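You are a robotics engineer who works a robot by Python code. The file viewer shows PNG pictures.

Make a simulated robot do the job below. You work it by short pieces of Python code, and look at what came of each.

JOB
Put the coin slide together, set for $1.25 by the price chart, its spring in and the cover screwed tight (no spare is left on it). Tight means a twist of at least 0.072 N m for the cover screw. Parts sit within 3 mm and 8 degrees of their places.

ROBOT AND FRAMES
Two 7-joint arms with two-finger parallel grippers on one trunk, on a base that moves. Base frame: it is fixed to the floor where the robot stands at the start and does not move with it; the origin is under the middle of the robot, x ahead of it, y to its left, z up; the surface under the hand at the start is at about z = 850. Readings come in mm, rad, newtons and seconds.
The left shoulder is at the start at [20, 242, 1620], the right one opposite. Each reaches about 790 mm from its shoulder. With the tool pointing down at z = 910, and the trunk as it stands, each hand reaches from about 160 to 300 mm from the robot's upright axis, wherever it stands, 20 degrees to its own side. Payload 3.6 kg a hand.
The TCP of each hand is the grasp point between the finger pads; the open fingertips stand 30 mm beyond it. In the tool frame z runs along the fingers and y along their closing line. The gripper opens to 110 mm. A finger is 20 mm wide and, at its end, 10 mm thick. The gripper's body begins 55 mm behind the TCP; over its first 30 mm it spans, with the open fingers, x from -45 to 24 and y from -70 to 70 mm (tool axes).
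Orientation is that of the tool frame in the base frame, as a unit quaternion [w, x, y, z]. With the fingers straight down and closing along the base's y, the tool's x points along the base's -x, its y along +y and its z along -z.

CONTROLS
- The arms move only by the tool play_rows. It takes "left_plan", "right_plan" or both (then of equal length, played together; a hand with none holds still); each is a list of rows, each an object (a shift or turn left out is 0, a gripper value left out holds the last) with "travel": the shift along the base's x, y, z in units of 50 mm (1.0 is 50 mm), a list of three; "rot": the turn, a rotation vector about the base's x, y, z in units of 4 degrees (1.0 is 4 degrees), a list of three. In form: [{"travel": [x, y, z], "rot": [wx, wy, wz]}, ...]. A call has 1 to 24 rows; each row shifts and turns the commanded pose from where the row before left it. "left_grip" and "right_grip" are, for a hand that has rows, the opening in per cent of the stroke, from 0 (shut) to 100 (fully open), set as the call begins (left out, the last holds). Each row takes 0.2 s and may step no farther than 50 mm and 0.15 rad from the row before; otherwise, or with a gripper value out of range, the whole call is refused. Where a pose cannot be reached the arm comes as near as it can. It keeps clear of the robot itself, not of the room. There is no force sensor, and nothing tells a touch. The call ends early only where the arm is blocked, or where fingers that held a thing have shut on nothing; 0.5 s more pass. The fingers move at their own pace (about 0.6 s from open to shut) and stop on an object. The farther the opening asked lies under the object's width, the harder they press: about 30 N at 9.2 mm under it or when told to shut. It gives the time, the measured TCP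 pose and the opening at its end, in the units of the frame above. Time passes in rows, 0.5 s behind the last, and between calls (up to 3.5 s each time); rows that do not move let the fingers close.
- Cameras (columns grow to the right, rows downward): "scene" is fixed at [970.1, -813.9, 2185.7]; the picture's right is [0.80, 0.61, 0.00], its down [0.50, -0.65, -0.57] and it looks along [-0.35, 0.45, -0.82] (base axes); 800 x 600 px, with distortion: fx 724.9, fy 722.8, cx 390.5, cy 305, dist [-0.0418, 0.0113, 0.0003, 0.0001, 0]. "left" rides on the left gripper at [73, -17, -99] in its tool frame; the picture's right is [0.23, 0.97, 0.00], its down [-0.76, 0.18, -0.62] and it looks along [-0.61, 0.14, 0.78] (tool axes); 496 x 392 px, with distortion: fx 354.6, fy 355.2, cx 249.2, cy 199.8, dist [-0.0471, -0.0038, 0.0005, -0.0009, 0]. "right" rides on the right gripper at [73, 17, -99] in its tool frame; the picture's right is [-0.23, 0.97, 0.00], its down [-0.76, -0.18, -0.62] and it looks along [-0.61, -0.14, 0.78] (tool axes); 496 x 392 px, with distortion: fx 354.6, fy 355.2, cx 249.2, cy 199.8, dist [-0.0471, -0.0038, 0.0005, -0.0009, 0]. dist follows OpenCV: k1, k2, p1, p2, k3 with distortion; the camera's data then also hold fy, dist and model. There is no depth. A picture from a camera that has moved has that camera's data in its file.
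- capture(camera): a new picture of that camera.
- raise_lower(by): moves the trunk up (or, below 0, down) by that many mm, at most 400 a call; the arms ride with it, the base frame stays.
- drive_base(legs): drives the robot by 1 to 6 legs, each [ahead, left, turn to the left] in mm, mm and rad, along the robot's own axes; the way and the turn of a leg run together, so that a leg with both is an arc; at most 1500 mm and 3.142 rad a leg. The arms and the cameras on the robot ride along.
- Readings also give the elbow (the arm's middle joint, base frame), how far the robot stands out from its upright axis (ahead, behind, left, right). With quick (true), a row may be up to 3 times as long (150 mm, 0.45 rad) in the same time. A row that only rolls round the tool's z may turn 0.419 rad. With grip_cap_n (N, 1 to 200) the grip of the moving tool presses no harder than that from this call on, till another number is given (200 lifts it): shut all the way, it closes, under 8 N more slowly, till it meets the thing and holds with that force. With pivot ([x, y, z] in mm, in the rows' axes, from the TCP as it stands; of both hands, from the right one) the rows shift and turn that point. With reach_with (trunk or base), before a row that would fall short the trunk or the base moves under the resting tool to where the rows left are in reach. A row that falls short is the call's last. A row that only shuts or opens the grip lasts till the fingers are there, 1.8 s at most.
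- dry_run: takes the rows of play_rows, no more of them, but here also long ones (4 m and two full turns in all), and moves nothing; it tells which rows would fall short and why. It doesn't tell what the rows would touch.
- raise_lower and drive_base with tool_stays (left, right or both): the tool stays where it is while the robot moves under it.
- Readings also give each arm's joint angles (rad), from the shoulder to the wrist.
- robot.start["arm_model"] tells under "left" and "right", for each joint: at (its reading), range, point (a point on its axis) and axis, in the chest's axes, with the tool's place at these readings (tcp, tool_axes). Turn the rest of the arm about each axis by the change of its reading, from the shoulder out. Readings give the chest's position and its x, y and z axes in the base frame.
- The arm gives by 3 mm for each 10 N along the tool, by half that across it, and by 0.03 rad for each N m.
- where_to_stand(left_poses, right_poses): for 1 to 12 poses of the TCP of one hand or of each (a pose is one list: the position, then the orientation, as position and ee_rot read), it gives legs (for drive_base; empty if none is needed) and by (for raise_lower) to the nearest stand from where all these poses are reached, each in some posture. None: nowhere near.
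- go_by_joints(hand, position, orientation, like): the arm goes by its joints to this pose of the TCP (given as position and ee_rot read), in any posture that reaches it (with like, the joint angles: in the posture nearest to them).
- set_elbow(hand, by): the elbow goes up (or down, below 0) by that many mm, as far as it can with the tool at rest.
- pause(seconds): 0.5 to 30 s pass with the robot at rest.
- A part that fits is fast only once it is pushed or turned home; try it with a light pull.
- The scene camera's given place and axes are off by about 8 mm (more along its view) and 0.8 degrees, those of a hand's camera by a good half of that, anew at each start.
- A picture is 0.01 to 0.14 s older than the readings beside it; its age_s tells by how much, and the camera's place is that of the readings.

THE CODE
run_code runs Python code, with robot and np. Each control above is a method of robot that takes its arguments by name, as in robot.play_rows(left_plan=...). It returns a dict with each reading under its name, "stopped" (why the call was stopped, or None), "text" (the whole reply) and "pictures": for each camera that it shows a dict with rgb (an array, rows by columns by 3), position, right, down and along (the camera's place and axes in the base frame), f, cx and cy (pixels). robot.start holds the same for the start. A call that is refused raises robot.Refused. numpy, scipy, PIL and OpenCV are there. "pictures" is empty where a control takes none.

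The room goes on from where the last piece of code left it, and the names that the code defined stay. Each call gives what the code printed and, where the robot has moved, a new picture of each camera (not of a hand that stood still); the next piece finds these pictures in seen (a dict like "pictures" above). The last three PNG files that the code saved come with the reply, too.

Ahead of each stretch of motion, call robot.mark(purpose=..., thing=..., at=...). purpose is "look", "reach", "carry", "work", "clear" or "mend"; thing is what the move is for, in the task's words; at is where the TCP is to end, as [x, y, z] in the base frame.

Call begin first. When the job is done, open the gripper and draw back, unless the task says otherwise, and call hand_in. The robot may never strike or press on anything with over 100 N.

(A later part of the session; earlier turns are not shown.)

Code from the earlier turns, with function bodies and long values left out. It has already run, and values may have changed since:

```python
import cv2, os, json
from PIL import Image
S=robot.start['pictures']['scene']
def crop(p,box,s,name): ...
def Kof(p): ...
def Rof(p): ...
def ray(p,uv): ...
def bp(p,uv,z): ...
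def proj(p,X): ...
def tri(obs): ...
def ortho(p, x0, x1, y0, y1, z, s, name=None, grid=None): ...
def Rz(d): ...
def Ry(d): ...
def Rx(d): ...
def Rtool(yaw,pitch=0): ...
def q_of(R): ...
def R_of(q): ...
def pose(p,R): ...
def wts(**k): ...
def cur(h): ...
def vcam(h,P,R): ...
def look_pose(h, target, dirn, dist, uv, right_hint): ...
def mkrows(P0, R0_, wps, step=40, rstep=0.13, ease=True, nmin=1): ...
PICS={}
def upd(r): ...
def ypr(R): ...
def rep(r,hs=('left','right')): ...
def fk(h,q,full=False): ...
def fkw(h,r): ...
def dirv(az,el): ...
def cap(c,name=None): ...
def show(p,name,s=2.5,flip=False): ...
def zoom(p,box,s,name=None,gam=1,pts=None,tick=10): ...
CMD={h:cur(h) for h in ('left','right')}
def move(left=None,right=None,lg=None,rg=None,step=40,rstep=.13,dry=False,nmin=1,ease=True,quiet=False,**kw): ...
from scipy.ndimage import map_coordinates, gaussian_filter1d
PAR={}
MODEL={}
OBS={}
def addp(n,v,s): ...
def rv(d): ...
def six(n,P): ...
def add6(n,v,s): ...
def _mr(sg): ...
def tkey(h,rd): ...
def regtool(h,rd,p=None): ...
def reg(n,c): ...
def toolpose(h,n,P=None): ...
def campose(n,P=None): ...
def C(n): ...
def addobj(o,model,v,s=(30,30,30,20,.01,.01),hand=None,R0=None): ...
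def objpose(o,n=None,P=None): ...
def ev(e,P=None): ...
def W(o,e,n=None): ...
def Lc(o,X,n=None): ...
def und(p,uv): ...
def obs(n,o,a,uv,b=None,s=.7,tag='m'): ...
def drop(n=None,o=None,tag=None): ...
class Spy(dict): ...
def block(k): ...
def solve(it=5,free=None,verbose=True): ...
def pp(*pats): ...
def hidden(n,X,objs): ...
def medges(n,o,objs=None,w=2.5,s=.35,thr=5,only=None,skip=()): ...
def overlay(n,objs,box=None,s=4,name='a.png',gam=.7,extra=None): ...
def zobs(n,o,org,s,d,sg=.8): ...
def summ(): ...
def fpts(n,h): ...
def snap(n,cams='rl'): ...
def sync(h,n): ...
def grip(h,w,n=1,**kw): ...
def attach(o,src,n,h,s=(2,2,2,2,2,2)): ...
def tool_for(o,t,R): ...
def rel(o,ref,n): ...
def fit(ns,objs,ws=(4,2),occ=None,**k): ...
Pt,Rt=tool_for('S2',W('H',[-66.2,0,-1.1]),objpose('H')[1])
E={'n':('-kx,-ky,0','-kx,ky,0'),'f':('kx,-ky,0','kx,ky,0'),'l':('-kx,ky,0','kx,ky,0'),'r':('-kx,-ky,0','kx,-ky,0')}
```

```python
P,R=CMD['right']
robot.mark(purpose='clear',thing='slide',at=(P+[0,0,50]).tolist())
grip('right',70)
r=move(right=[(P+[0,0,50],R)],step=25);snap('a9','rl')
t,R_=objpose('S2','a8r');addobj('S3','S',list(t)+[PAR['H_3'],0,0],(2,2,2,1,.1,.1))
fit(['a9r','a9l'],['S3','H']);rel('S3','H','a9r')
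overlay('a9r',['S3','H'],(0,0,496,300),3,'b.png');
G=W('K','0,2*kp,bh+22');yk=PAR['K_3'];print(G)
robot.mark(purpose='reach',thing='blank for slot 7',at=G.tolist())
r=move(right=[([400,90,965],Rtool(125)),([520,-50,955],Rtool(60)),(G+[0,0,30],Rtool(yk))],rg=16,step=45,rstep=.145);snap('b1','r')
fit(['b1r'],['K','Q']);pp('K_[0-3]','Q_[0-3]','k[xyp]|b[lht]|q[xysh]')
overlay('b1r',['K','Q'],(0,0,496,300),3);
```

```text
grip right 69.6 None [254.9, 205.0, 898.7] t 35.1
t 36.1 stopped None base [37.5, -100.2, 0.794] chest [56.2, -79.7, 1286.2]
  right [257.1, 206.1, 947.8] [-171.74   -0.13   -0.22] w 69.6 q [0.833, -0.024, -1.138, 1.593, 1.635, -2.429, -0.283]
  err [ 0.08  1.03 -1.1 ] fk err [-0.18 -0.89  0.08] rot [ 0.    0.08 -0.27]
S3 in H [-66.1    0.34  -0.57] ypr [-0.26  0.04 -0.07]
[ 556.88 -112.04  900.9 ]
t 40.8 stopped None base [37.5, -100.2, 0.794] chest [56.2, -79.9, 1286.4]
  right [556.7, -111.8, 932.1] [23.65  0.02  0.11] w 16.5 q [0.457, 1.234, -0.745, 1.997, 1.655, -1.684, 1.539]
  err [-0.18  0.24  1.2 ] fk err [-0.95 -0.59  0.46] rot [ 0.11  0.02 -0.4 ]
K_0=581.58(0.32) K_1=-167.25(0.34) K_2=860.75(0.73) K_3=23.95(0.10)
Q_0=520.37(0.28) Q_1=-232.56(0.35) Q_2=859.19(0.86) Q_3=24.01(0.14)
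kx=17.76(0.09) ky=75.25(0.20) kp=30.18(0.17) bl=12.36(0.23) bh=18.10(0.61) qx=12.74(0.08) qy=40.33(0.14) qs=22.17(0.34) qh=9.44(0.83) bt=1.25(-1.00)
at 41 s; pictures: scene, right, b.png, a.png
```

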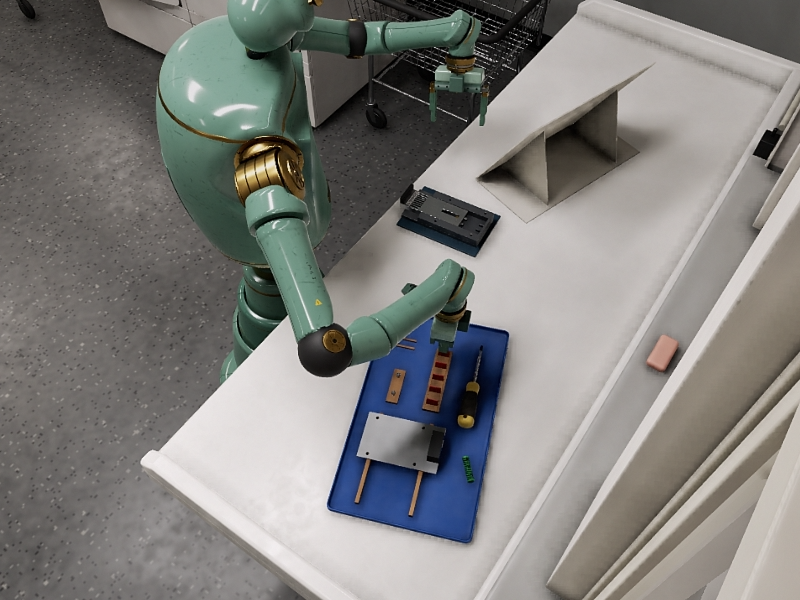

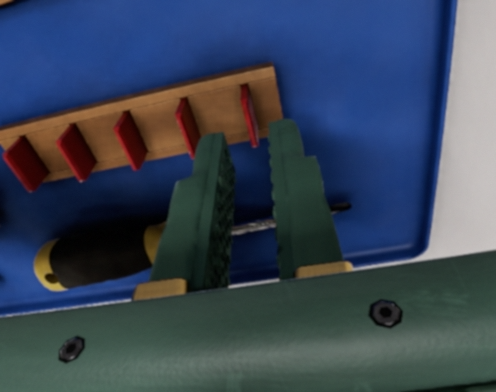

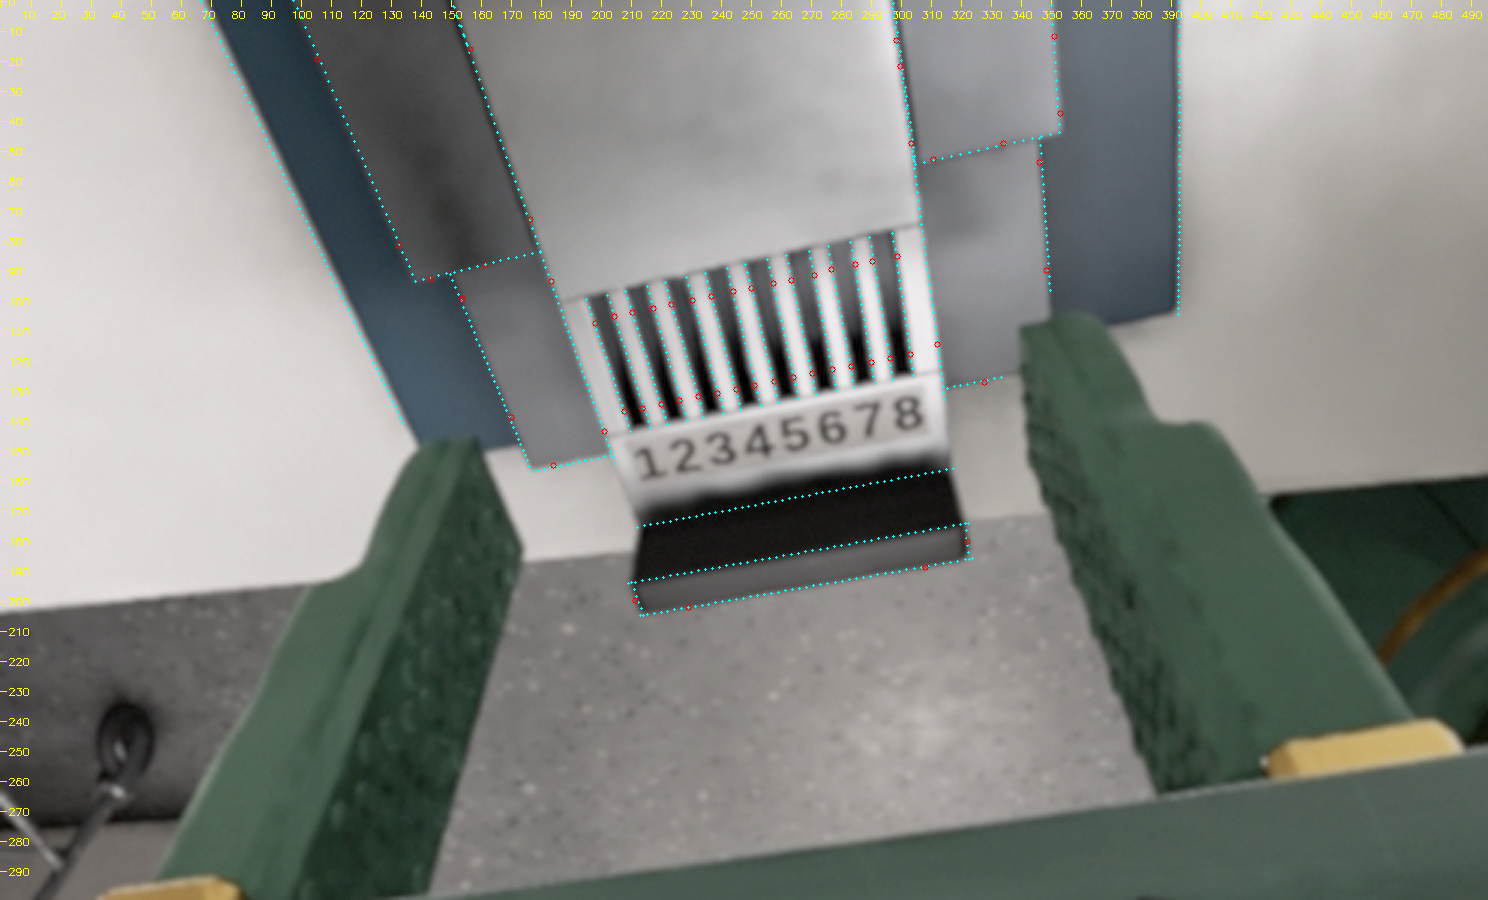

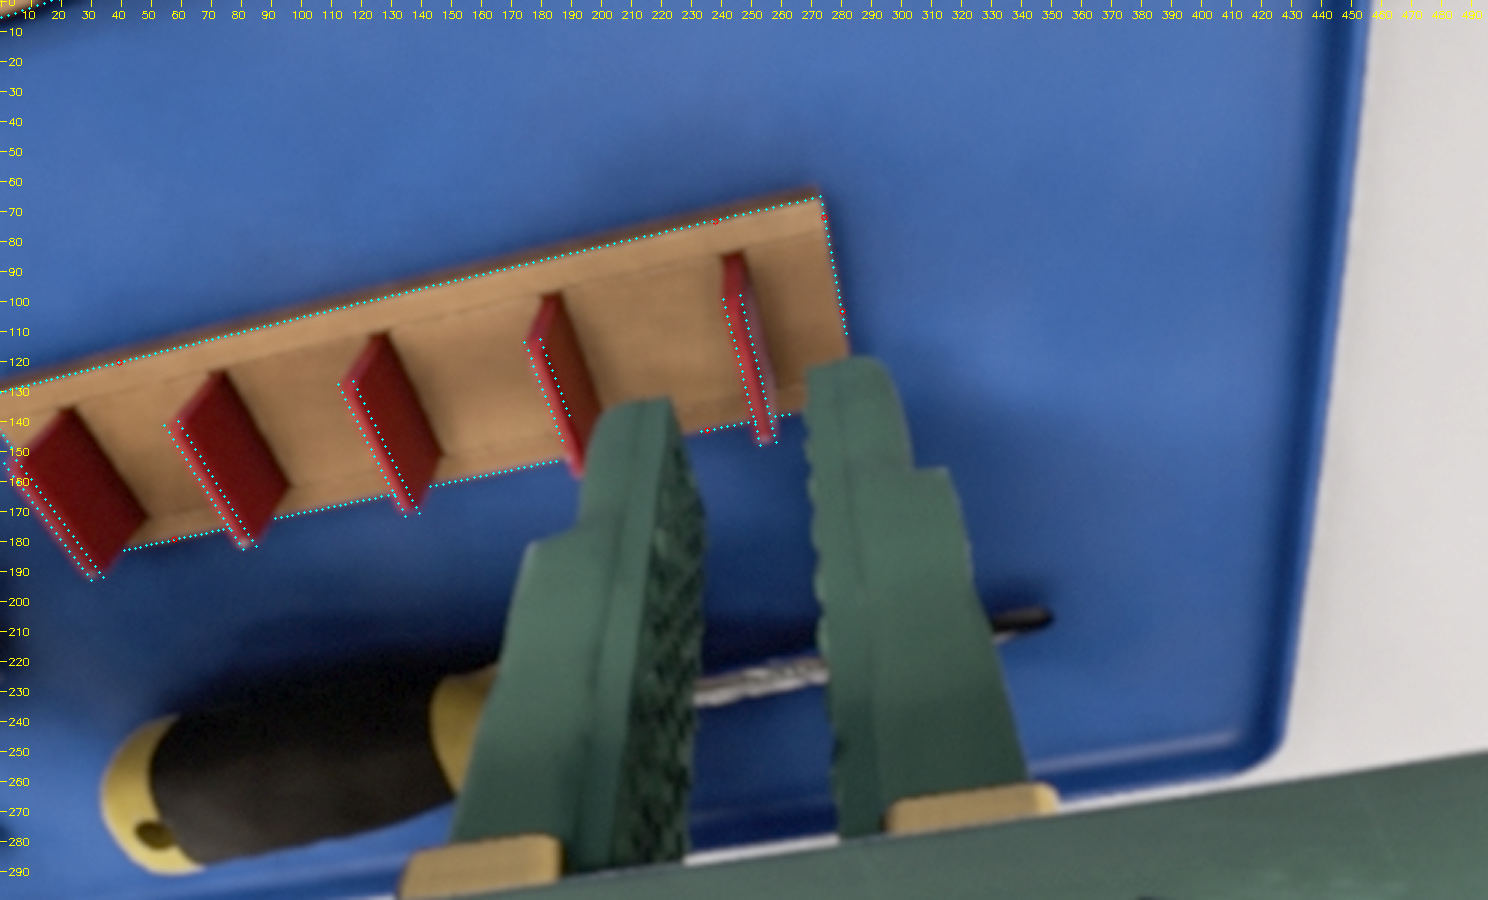

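```python
zobs('b1r','K',(0,0),3,{'bl,-2*kp+bt,0':(148,517),'bl,-kp+bt,0':(291,486),'bl,bt,0':(443,455),'bl,2*kp,bh':(768,445),'bl,0,bh':(412,514),'bl,-kp,bh':(248,547),'-bl,-kp-bt,bh':(165,428),'-bl,-bt,bh':(339,386),'-bl,kp-bt,bh':(526,345),'-bl,2*kp,0':(733,254),'-bl,kp,0':(552,294)},.8)
w_=PICS['b1r']['rd']['right_gripper_width']/2
zobs('b1r','Fright',(0,0),3,{f'ftx,-{w_}-fto,ftz':(672,395),f'ftx,{w_}+fto,ftz':(806,368)},.7)
solve(3,verbose=False);pp('K_[0-3]','k[xyp]|b[lht]|ft.','mright.*')
sync('right','b1r');G=W('K','0,2*kp,bh+22');yk=PAR['K_3']
r=move(right=[(G,Rtool(yk))],step=15);snap('b2','r')
fit(['b2r'],['K']);print('tcp in rack',Lc('K',toolpose('right','b2r')[0]),ypr(toolpose('right','b2r')[1]))
overlay('b2r',['K'],(0,50,400,300),4);
```

```text
K_0=581.64(0.29) K_1=-167.26(0.32) K_2=860.61(0.61) K_3=23.94(0.10)
ftz=30.07(0.32) ftx=9.76(0.08) fto=0.83(0.12) kx=17.76(0.08) ky=75.25(0.19) kp=30.16(0.11) bl=12.14(0.11) bh=18.35(0.33) bt=1.20(0.18)
mright_0=-2.32(0.25) mright_1=-1.61(0.17) mright_2=5.60(0.35) mright_3=-0.24(0.07) mright_4=0.18(0.06) mright_5=-0.63(0.05)
sync right [-0.43  0.22 -0.09] [ 0.13  0.03 -0.31]
t 41.7 stopped None base [37.5, -100.2, 0.794] chest [56.0, -79.9, 1286.3]
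  right [556.9, -113.2, 901.3] [23.77  0.02  0.11] w 16.5 q [0.417, 1.189, -0.761, 1.937, 1.573, -1.623, 1.491]
  err [-0.26 -1.07  0.34] fk err [-1.02 -1.17  0.67] rot [ 0.11  0.02 -0.17]
tcp in rack [-0.59 59.72 40.21] [23.8   0.04  0.14]
at 42 s; pictures: scene, right, a.png
```

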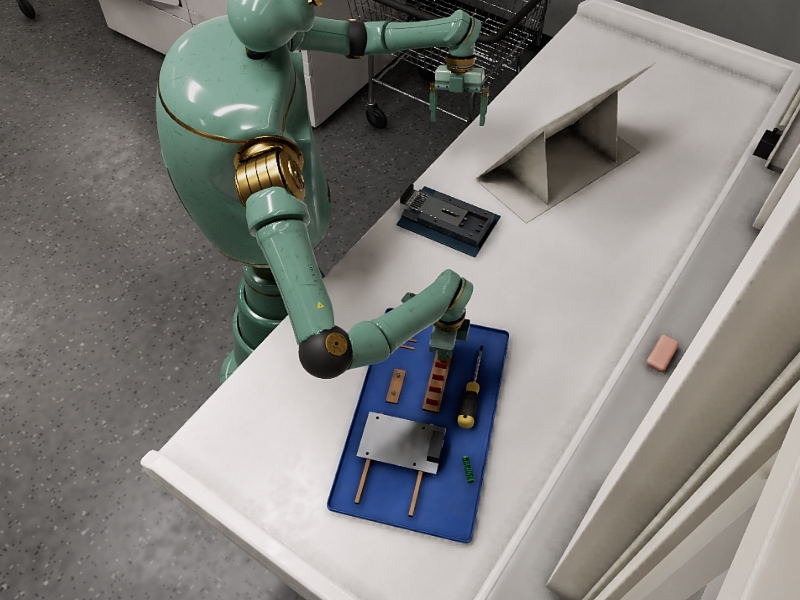

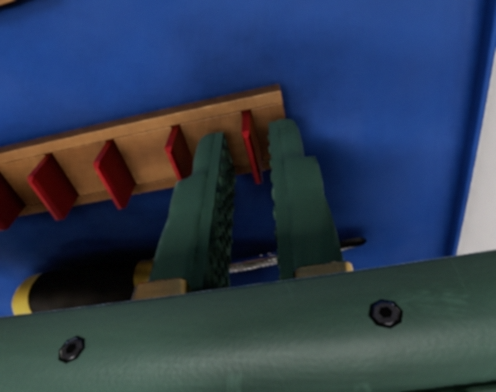

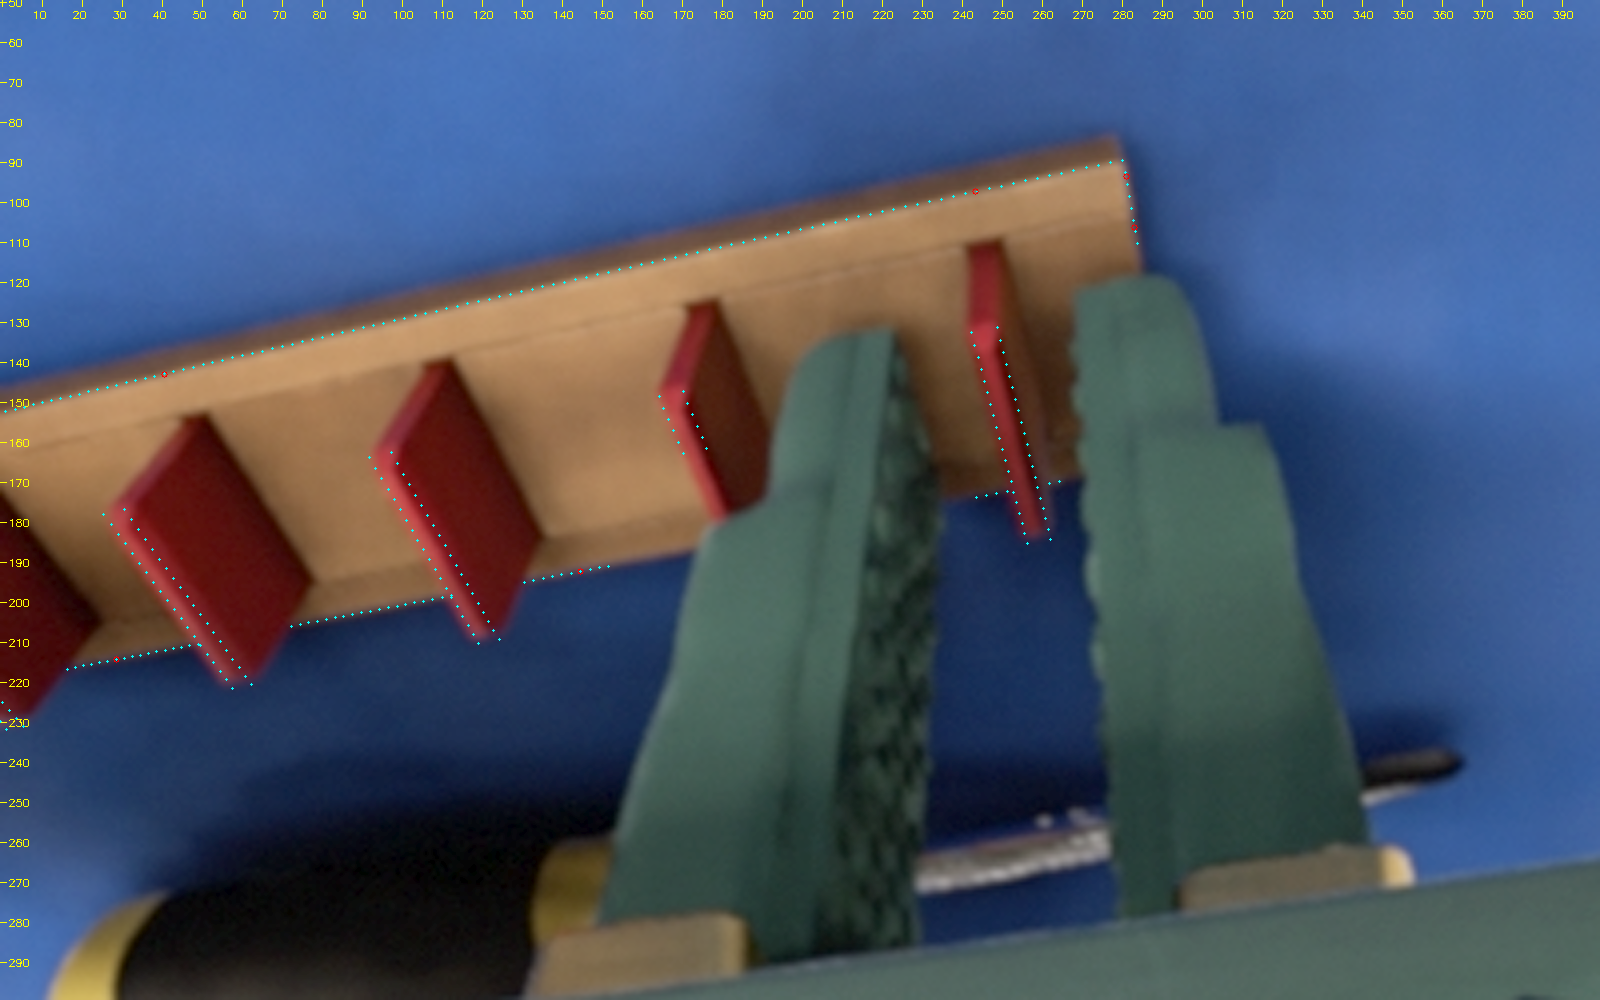

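```python
sync('right','b2r');G=W('K','0,2*kp,bh+22')
r=move(right=[(G,Rtool(yk))],rg=0,nmin=4,ease=False);snap('b3','r')
robot.mark(purpose='carry',thing='blank for slot 7',at=W('S3','0,-2.5*sp,32').tolist())
r=move(right=[(G+[0,0,30],Rtool(yk))],step=12);snap('b4','r')
fit(['b3r','b4r'],['K']);print('tcp in rack',Lc('K',toolpose('right','b3r')[0]))
Image.fromarray(np.hstack([zoom(PICS[n],(200,70,310,190),7,None,.7) for n in('b3r','b4r')])).save('a.png')
```

```text
sync right [-0.32 -0.73 -0.29] [ 0.15  0.02 -0.14]
t 42.8 stopped None base [37.5, -100.2, 0.794] chest [56.0, -79.8, 1286.3]
  right [556.8, -111.7, 900.9] [24.13 -0.05 -0.22] w 2.1 q [0.422, 1.183, -0.764, 1.936, 1.571, -1.635, 1.491]
  err [-0.32  0.34  0.08] fk err [-0.91 -0.28  0.59] rot [-0.22 -0.05  0.19]
t 43.9 stopped None base [37.5, -100.2, 0.794] chest [56.0, -79.7, 1286.3]
  right [558.3, -111.4, 931.2] [24.13 -0.05 -0.22] w 2.1 q [0.468, 1.23, -0.752, 1.995, 1.656, -1.695, 1.536]
  err [1.18 0.64 0.38] fk err [-0.42  0.59  1.17] rot [-0.22 -0.05  0.19]
tcp in rack [-0.09 60.47 39.94]
at 44 s; pictures: scene, right, a.png
```

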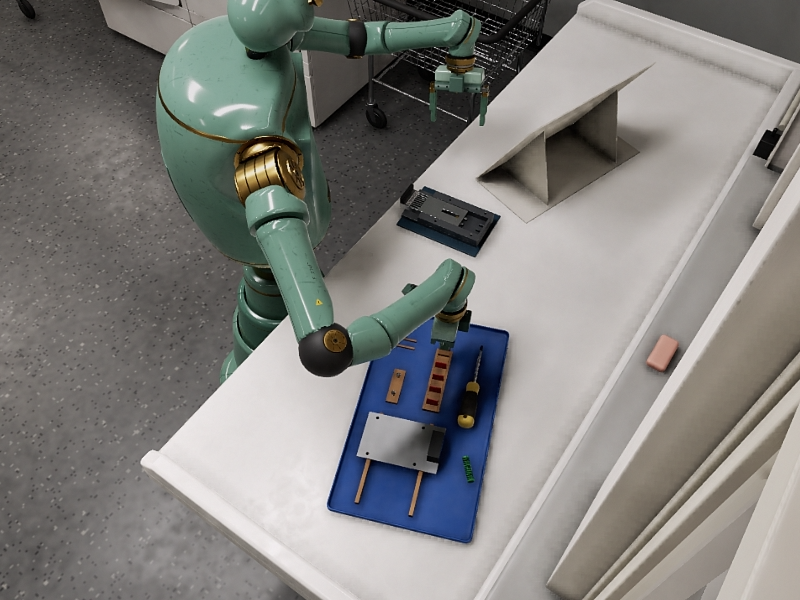

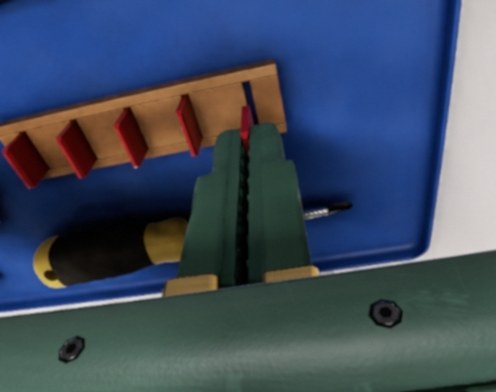

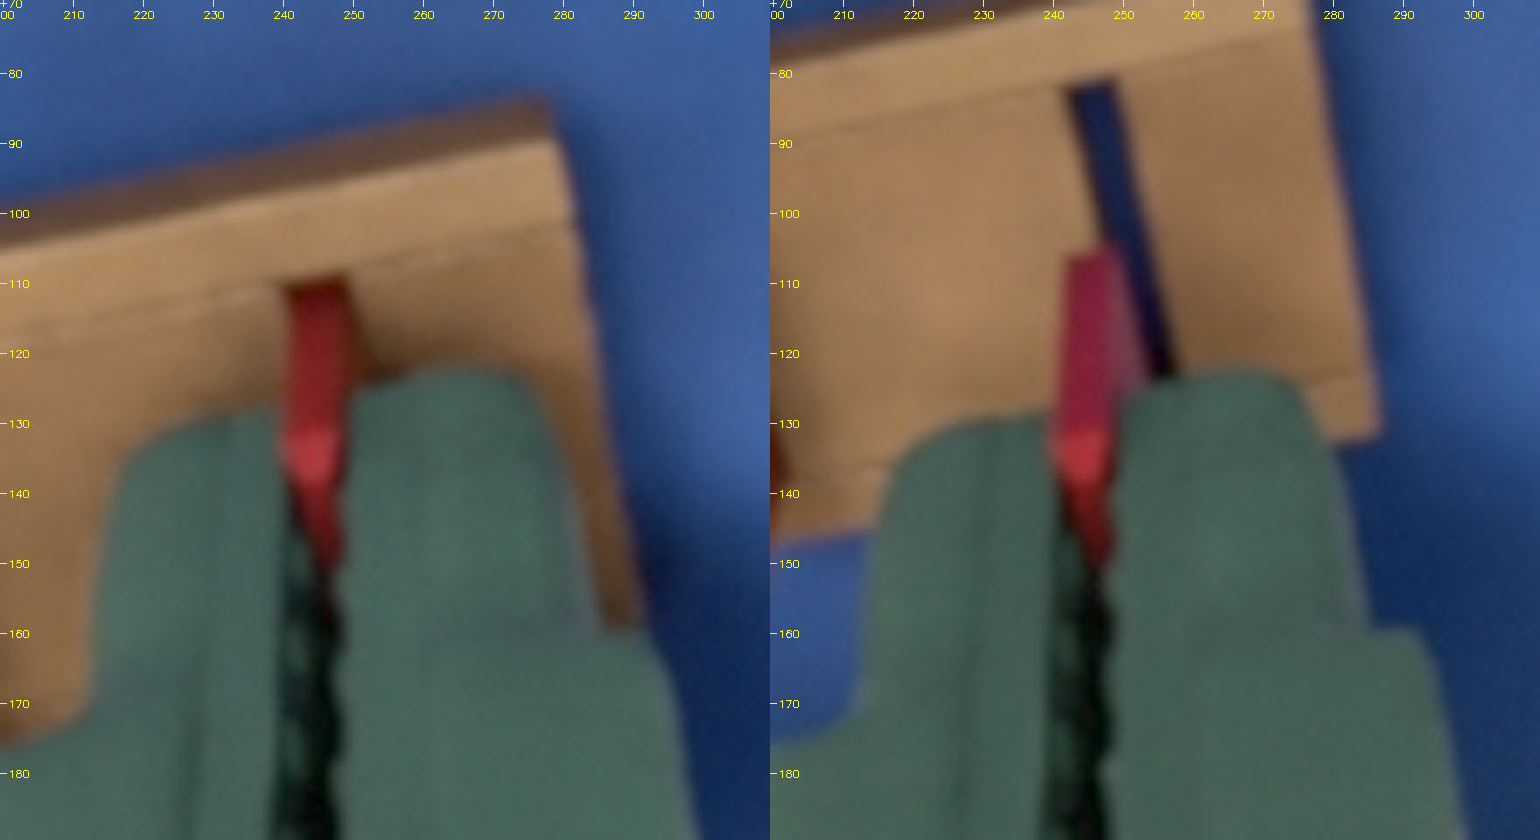

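```python
E={'na':('bl,bt,0','bl,bt,-bH'),'nb':('bl,-bt,0','bl,-bt,-bH'),'fa':('-bl,bt,0','-bl,bt,-bH'),'ba':('-bl,bt,-bH','bl,bt,-bH'),'bb':('-bl,-bt,-bH','bl,-bt,-bH')}
MODEL['B']=dict(edges=E,draw={'ta':('-bl,bt,0','bl,bt,0'),'tb':('-bl,-bt,0','bl,-bt,0'),'e':('bl,bt,-bH','bl,-bt,-bH')},boxes=[('-bl,-bt,-bH','bl,bt,0')])
RB=np.diag([1,-1,-1.])
addobj('B1','B',[0,0,21.6,0,0,0],(.4,.15,.4,.15,.5,.4),hand='right',R0=RB)
zobs('b4r','B1',(90,70),7,{'bl,bt,-bH':(1064,257),'bl,0,0':(1080,437)},.6)
solve(3,verbose=False);pp('B1_.','b[lhtH]')
ys=PAR['S3_3']+180
T=W('S3','0,-2.5*sp,21.6+bH+9');print(T)
r=move(right=[([520,-50,958],Rtool(60)),([390,105,968],Rtool(130)),(T+[12,-8,22],Rtool(ys-4)),(T,Rtool(ys))],step=45,rstep=.145);snap('b5','rl')
fit(['b5r','b5l'],['S3','H'],occ=['S3','H','B1']);rel('B1','S3','b5r')
overlay('b5r',['S3','H','B1'],(170,50,350,190),8);overlay('b5l',['S3','H','B1'],(105,115,205,215),10,'b.png');
```

```text
B1_0=-0.11(0.27) B1_1=-0.03(0.12) B1_2=21.52(0.37) B1_3=0.01(0.15) B1_4=-0.03(0.49) B1_5=0.07(0.36)
bl=12.13(0.11) bh=18.36(0.33) bt=1.24(0.16) bH=22.84(0.84)
[257.79 189.17 934.35]
t 48.6 stopped None base [37.5, -100.2, 0.794] chest [57.1, -78.9, 1286.2]
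  right [258.7, 189.7, 934.1] [-171.28    0.2    -0.36] w 2.1 q [0.822, 0.033, -1.18, 1.646, 1.613, -2.365, -0.305]
  err [ 0.91  0.53 -0.25] fk err [1.24 0.36 1.93] rot [0.33 0.25 0.18]
B1 in S3 [  1.02 -16.42  32.02] ypr [0.19 0.15 0.38]
at 49 s; pictures: scene, right, a.png, b.png
```

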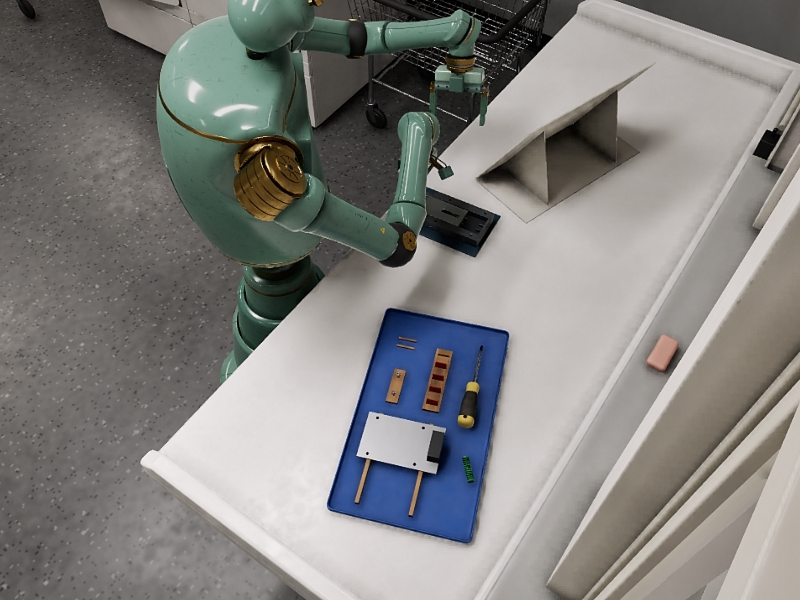

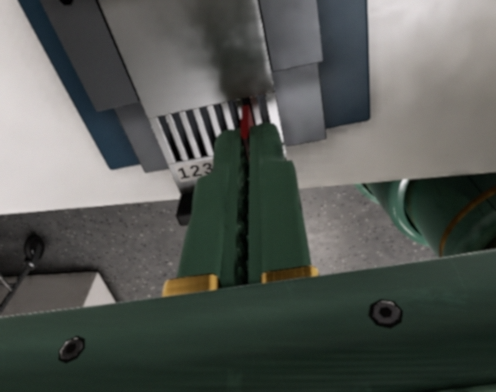

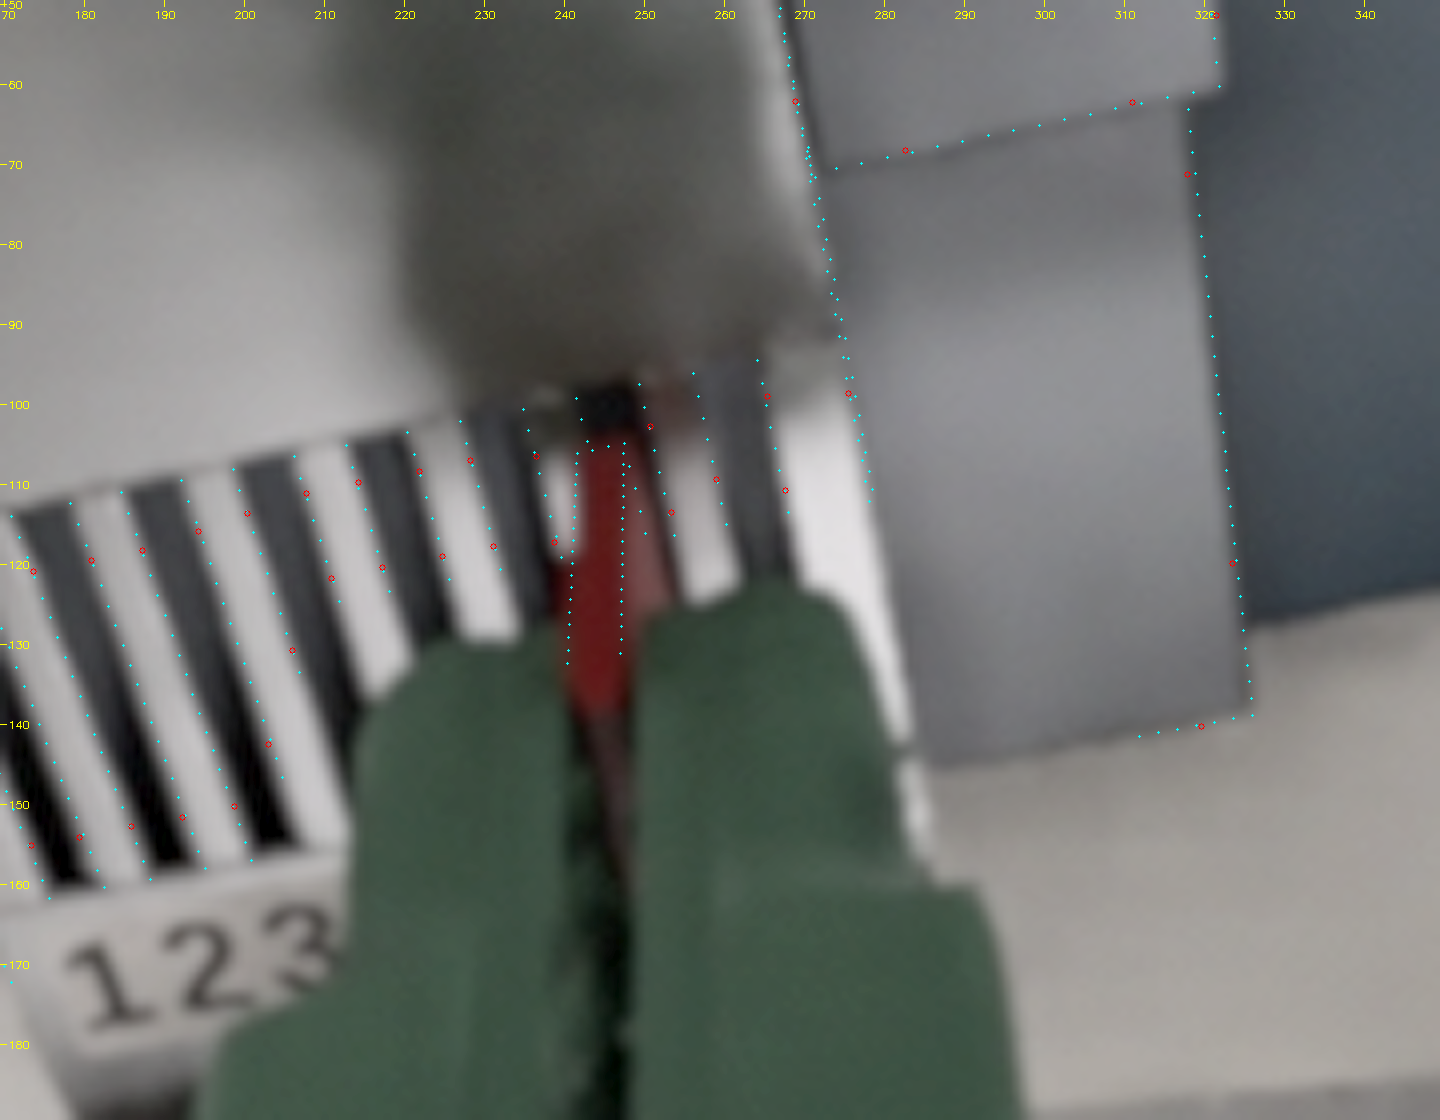

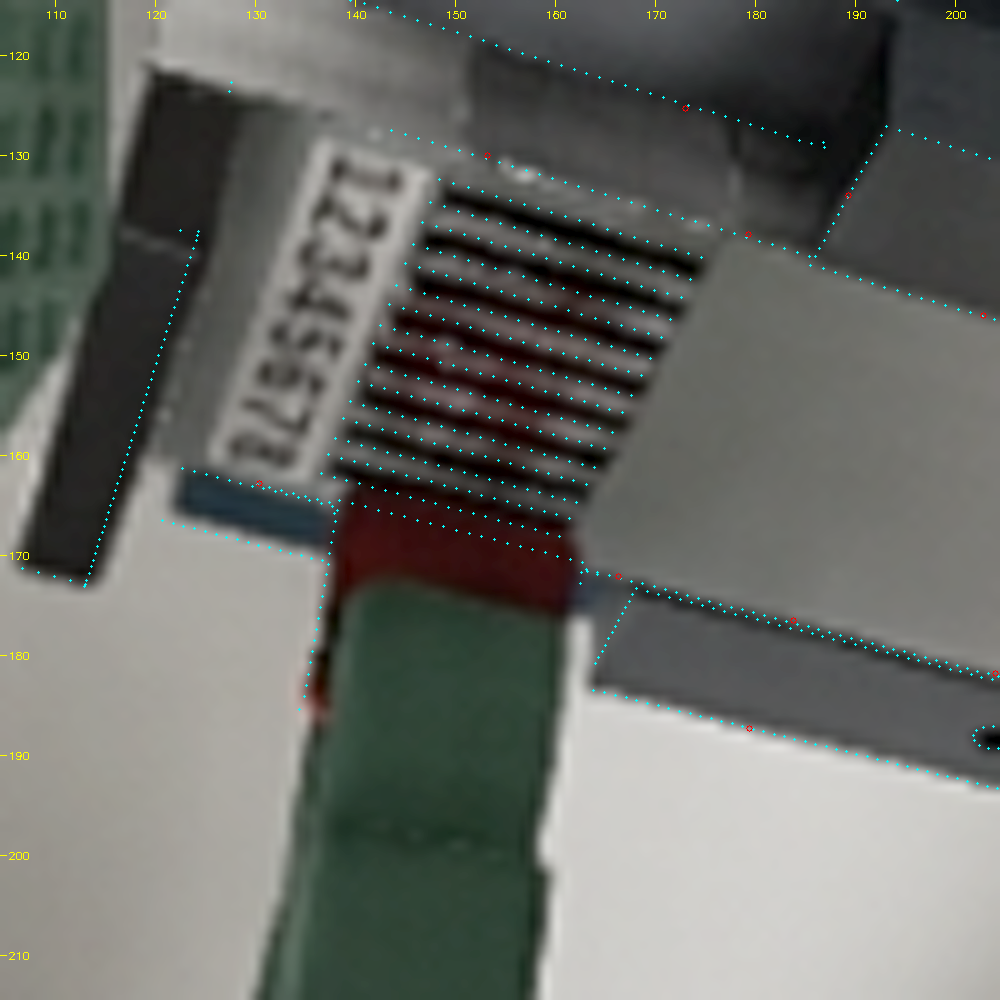

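```python
def avg(n,k=5):
    p=PICS[n];ims=[p['rgb'].astype('f4')]+[robot.capture(camera=p['cam'])['pictures'][p['cam']]['rgb'].astype('f4') for _ in range(k-1)]
    p['rgb']=np.clip(np.mean(ims,0)+.5,0,255).astype('u1')
def lum(n): return PICS[n]['rgb'].astype('f4')@np.array([.299,.587,.114],'f4')
def prof(n,U): return cv2.remap(lum(n),U[...,0].astype('f4'),U[...,1].astype('f4'),cv2.INTER_CUBIC)
def slotends(n,o,occ,skip=(),s=.4):
    drop(n,o,'se');p=C(n);out=[]
    for i in range(8):
        if i+1 in skip:continue
        for sg in(1,-1):
            xs=np.arange(-2.5,2.51,.1);X=W(o,np.c_[sg*(PAR['sl']+xs),0*xs+(3.5-i)*PAR['sp'],0*xs],n)
            if hidden(n,X,occ).any():continue
            U=proj(p,X);v=prof(n,U[None])[0];g=gaussian_filter1d(v,3,order=1,mode='nearest');j=g.argmax()
            if v[-8:].mean()-v[:8].mean()<15 or j<5 or j>len(g)-6:continue
            t='' if sg>0 else '-';obs(n,o,t+'sl,-20,0',U[j],t+'sl,20,0',s,'se');out.append((i+1,sg,round(xs[j],1)))
    return out
avg('b5r');avg('b5l')
for n,o,occ in (('a1r','S0',['S0']),('a2r','S0',['S0']),('a6r','S2',['S2']),('a7r','S2',['S2']),('a9r','S3',['S3']),('b5r','S3',['S3','B1']),('a9l','S3',['S3']),('b5l','S3',['S3','B1'])): print(n,slotends(n,o,occ,s=.4 if n[-1]=='r' else .6))
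solve(4,verbose=False);rel('B1','S3','b5r');rel('S3','H','b5r');pp('sl|ss|sp','b[lhtH]')
overlay('b5r',['S3','H','B1'],(210,80,280,145),14,gam=.5);overlay('b5l',['S3','H','B1'],(125,145,180,195),20,'b.png',gam=.5);
zoom(np.repeat(lum('b5l')[...,None],3,2).astype('u1'),(125,145,180,195),20,'c.png',.4);
```

```text
a1r [(1, 1, np.float64(-0.3)), (1, -1, np.float64(-0.1)), (2, 1, np.float64(0.0)), (2, -1, np.float64(-0.2)), (3, 1, np.float64(0.0)), (3, -1, np.float64(0.0)), (4, 1, np.float64(0.0)), (4, -1, np.float64(-0.2)), (5, 1, np.float64(-0.1)), (5, -1, np.float64(0.0)), (6, 1, np.float64(0.0)), (6, -1, np.float64(-0.2)), (7, 1, np.float64(-0.1)), (7, -1, np.float64(-0.1)), (8, 1, np.float64(-0.1)), (8, -1, np.float64(-0.1))]
a2r [(1, 1, np.float64(-0.2)), (1, -1, np.float64(0.1)), (2, 1, np.float64(0.1)), (2, -1, np.float64(-0.1)), (3, 1, np.float64(-0.1)), (3, -1, np.float64(0.0)), (4, 1, np.float64(0.0)), (4, -1, np.float64(0.2)), (5, 1, np.float64(-0.1)), (5, -1, np.float64(0.1)), (6, 1, np.float64(0.0)), (6, -1, np.float64(0.1)), (7, 1, np.float64(0.0)), (7, -1, np.float64(0.0)), (8, 1, np.float64(0.0)), (8, -1, np.float64(0.1))]
a6r [(1, 1, np.float64(0.4)), (1, -1, np.float64(-0.3)), (2, 1, np.float64(0.5)), (2, -1, np.float64(-0.2)), (3, 1, np.float64(0.4)), (3, -1, np.float64(-0.4)), (4, 1, np.float64(0.5)), (4, -1, np.float64(-0.3)), (5, 1, np.float64(0.4)), (5, -1, np.float64(-0.2)), (6, 1, np.float64(0.4)), (6, -1, np.float64(-0.1)), (7, 1, np.float64(0.4)), (7, -1, np.float64(-0.1)), (8, 1, np.float64(0.4)), (8, -1, np.float64(-0.1))]
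a7r [(1, 1, np.float64(0.6)), (1, -1, np.float64(-0.2)), (2, 1, np.float64(0.6)), (2, -1, np.float64(-0.2)), (3, 1, np.float64(0.5)), (3, -1, np.float64(-0.3)), (4, 1, np.float64(0.6)), (4, -1, np.float64(-0.3)), (5, 1, np.float64(0.5)), (5, -1, np.float64(-0.1)), (6, 1, np.float64(0.5)), (6, -1, np.float64(-0.1)), (7, 1, np.float64(0.5)), (7, -1, np.float64(-0.1)), (8, 1, np.float64(0.5)), (8, -1, np.float64(0.0))]
a9r [(1, 1, np.float64(0.5)), (1, -1, np.float64(-0.3)), (2, 1, np.float64(0.4)), (2, -1, np.float64(-0.2)), (3, 1, np.float64(0.4)), (3, -1, np.float64(-0.1)), (4, 1, np.float64(0.5)), (4, -1, np.float64(-0.2)), (5, 1, np.float64(0.5)), (5, -1, np.float64(-0.1)), (6, 1, np.float64(0.5)), (6, -1, np.float64(-0.2)), (7, 1, np.float64(0.6)), (7, -1, np.float64(-0.1)), (8, 1, np.float64(0.6)), (8, -1, np.float64(-0.2))]
b5r [(1, 1, np.float64(0.4)), (2, 1, np.float64(0.4)), (3, 1, np.float64(0.4)), (4, 1, np.float64(0.5)), (5, 1, np.float64(0.4)), (7, 1, np.float64(0.5))]
a9l [(1, 1, np.float64(1.0)), (1, -1, np.float64(-0.3)), (2, 1, np.float64(1.3)), (2, -1, np.float64(-0.3)), (3, 1, np.float64(1.0)), (3, -1, np.float64(0.3)), (4, 1, np.float64(1.0)), (4, -1, np.float64(-0.7)), (5, -1, np.float64(-0.1)), (6, -1, np.float64(-0.1)), (7, -1, np.float64(0.2)), (8, -1, np.float64(-0.1))]
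b5l [(1, 1, np.float64(0.8)), (1, -1, np.float64(-0.4)), (2, 1, np.float64(1.0)), (2, -1, np.float64(0.0)), (3, 1, np.float64(0.9)), (3, -1, np.float64(-0.6)), (4, 1, np.float64(1.2)), (4, -1, np.float64(-0.5)), (5, 1, np.float64(1.4)), (5, -1, np.float64(0.3)), (6, 1, np.float64(1.3)), (6, -1, np.float64(-0.2)), (7, 1, np.float64(0.9)), (7, -1, np.float64(0.3)), (8, 1, np.float64(1.0)), (8, -1, np.float64(-0.1))]
B1 in S3 [  0.64 -16.42  32.  ] ypr [0.18 0.09 0.38]
S3 in H [-65.65   0.35  -0.63] ypr [-0.34  0.09 -0.08]
sl=12.36(0.03) sp=6.51(0.01) ss=1.76(0.01)
bl=12.13(0.11) bh=18.35(0.32) bt=1.24(0.16) bH=22.80(0.84)
at 49 s; pictures: a.png, b.png, c.png
```

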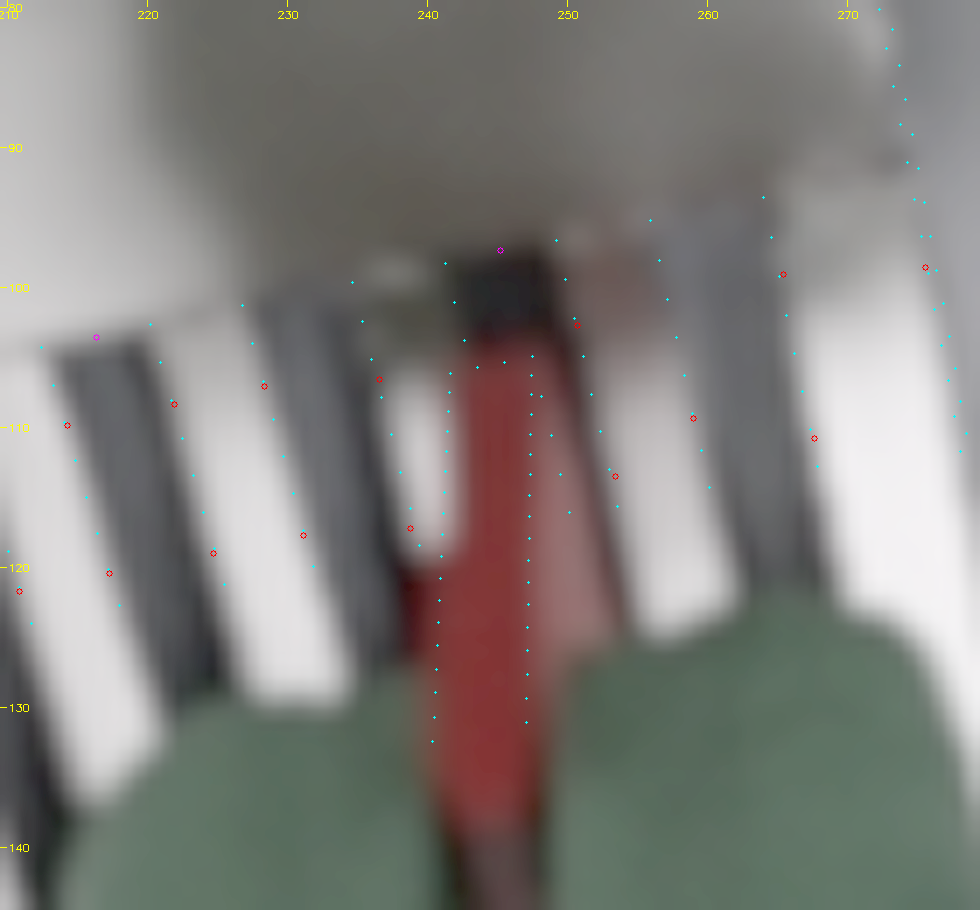

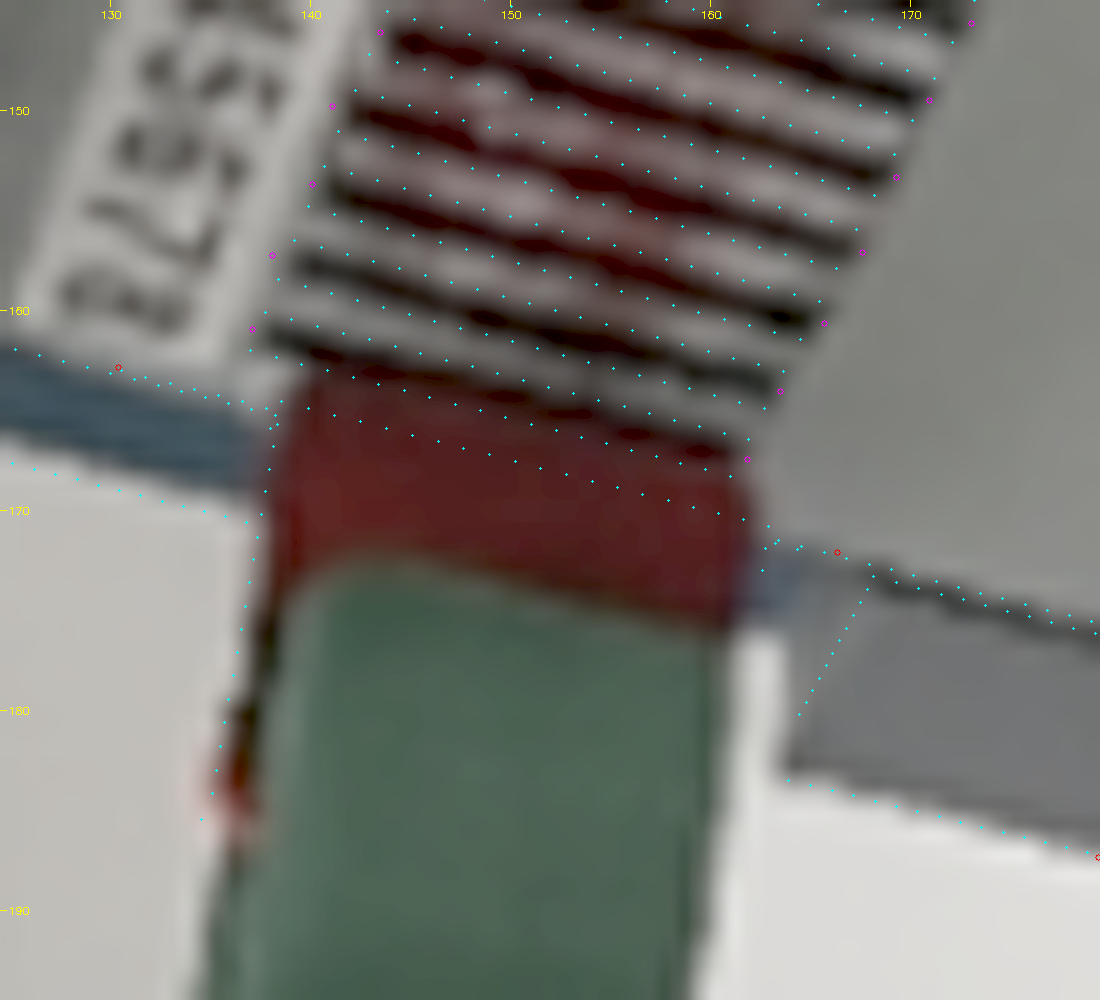

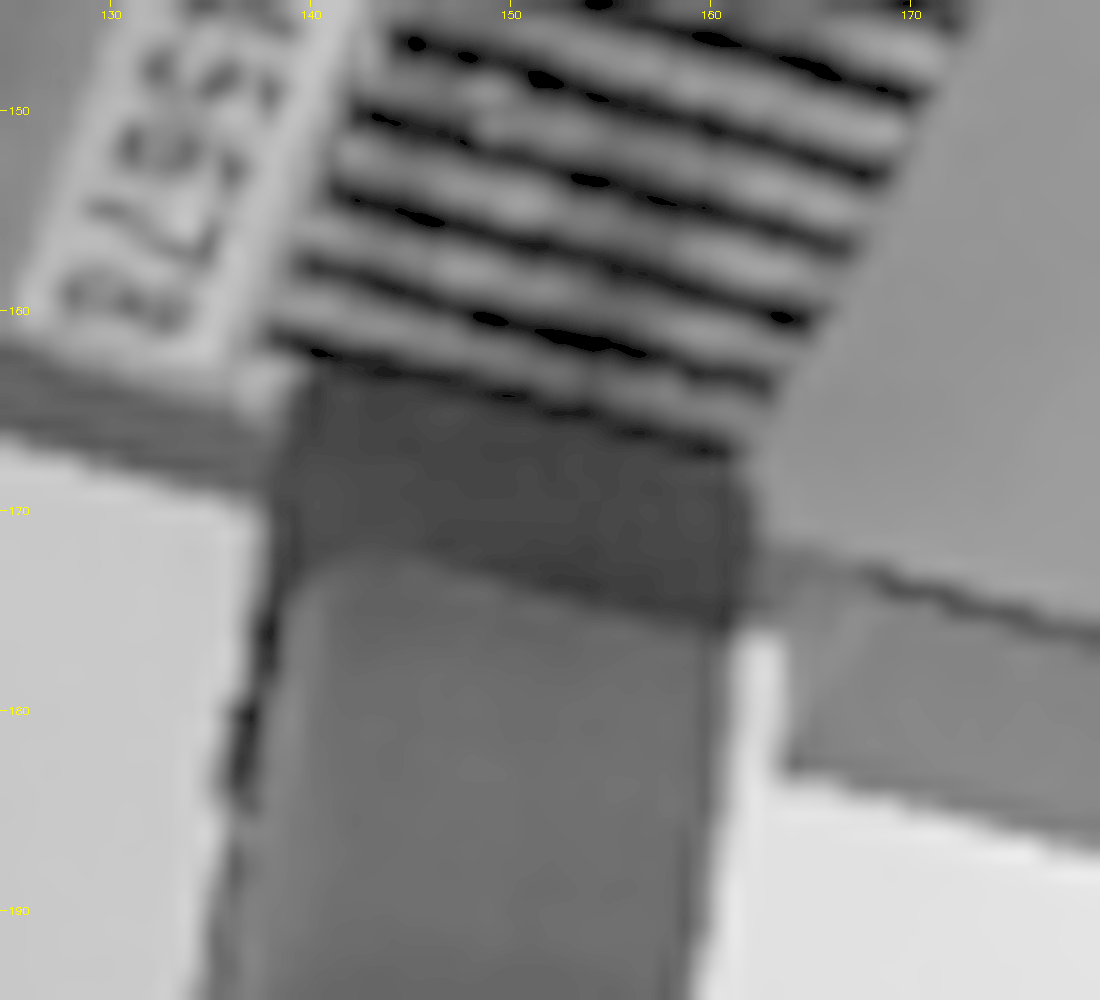

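```python
addp('ksl',12.3,1)
for k,L in OBS.items():
    if k[1]=='K':
        for x in L:
            if x['tag']=='m' and x['a'].endswith(',0'):x['a']=x['a'].replace('bl','ksl')
            elif x['tag']=='m' and 'bl' in x['a']:x['s']*=2
def zl(n,o,org,s,a,b,pts,sg=.4):
    for X,Y in pts:obs(n,o,a,(org[0]+X/s-.5,org[1]+Y/s-.5),b,sg)
EB=MODEL['B']['edges']
zl('b5l','B1',(125,145),20,*EB['ba'],[(330,358),(730,458)],.6);zl('b5l','B1',(125,145),20,*EB['fa'],[(263,530),(231,750)],.3);zl('b5l','B1',(125,145),20,*EB['na'],[(755,520),(748,600)],.3)
zobs('b5r','B1',(210,80),14,{'bl,0,-bH':(505,338)},.6)
zl('b5r','B1',(210,80),14,*EB['na'],[(464,410),(458,520)],.4)
solve(4,verbose=False);rel('B1','S3','b5r');pp('B1_.','b[lhtH]')
def bottom(o,n,slot):
    X=Lc('S3',W(o,'0,0,-bH',n))-[0,(4.5-slot)*PAR['sp'],0];print('bottom vs slot',X);return X
bottom('B1','b5r',7)
def toslot(o,slot,zb,dx=0,dy=0):
    return tool_for(o,W('S3',[dx,(4.5-slot)*PAR['sp']+dy,zb+PAR['bH']]),objpose('S3')[1])
sync('right','b5r');r=move(right=[toslot('B1',7,2)],step=3,ease=False);snap('b6','rl')
def fitslot(n,o,extra=()):
    fit([n+'r',n+'l'],['S3','H'],occ=['S3','H',o,*extra]);slotends(n+'r','S3',['S3',o,*extra]);slotends(n+'l','S3',['S3',o,*extra],s=.6);solve(3,verbose=False);rel(o,'S3',n+'r')
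fitslot('b6','B1');bottom('B1','b6r',7)
def two(n,objs,name='a.png'):
    Image.fromarray(np.hstack([overlay(n+'r',objs,(195,75,295,175),8,None,.6),overlay(n+'l',objs,(115,110,195,190),10,None,.6)])).save(name)
two('b6',['S3','H','B1'])
```

```text
B1 in S3 [  0.59 -16.47  31.6 ] ypr [0.17 0.61 0.25]
B1_0=-0.17(0.20) B1_1=0.02(0.12) B1_2=21.74(0.35) B1_3=-0.01(0.15) B1_4=0.48(0.41) B1_5=-0.06(0.32)
bl=11.77(0.12) bh=18.42(0.53) bt=1.18(0.15) bH=25.35(0.55)
bottom vs slot [ 0.32 -0.09  6.25]
sync right [ 1.39 -0.1  -0.03] [0.26 0.23 0.14]
t 49.3 stopped None base [37.5, -100.2, 0.794] chest [57.1, -78.6, 1286.2]
  right [257.3, 190.4, 929.1] [-171.4    -0.47   -0.19] w 2.1 q [0.815, 0.026, -1.189, 1.634, 1.59, -2.356, -0.311]
  err [-1.02  1.16 -0.98] fk err [-1.2   0.82  1.09] rot [ 0.16 -0.03  0.09]
B1 in S3 [ -0.33 -15.87  27.17] ypr [ 0.06 -0.02  0.18]
bottom vs slot [-0.32  0.49  1.85]
at 49 s; pictures: scene, right, a.png
```

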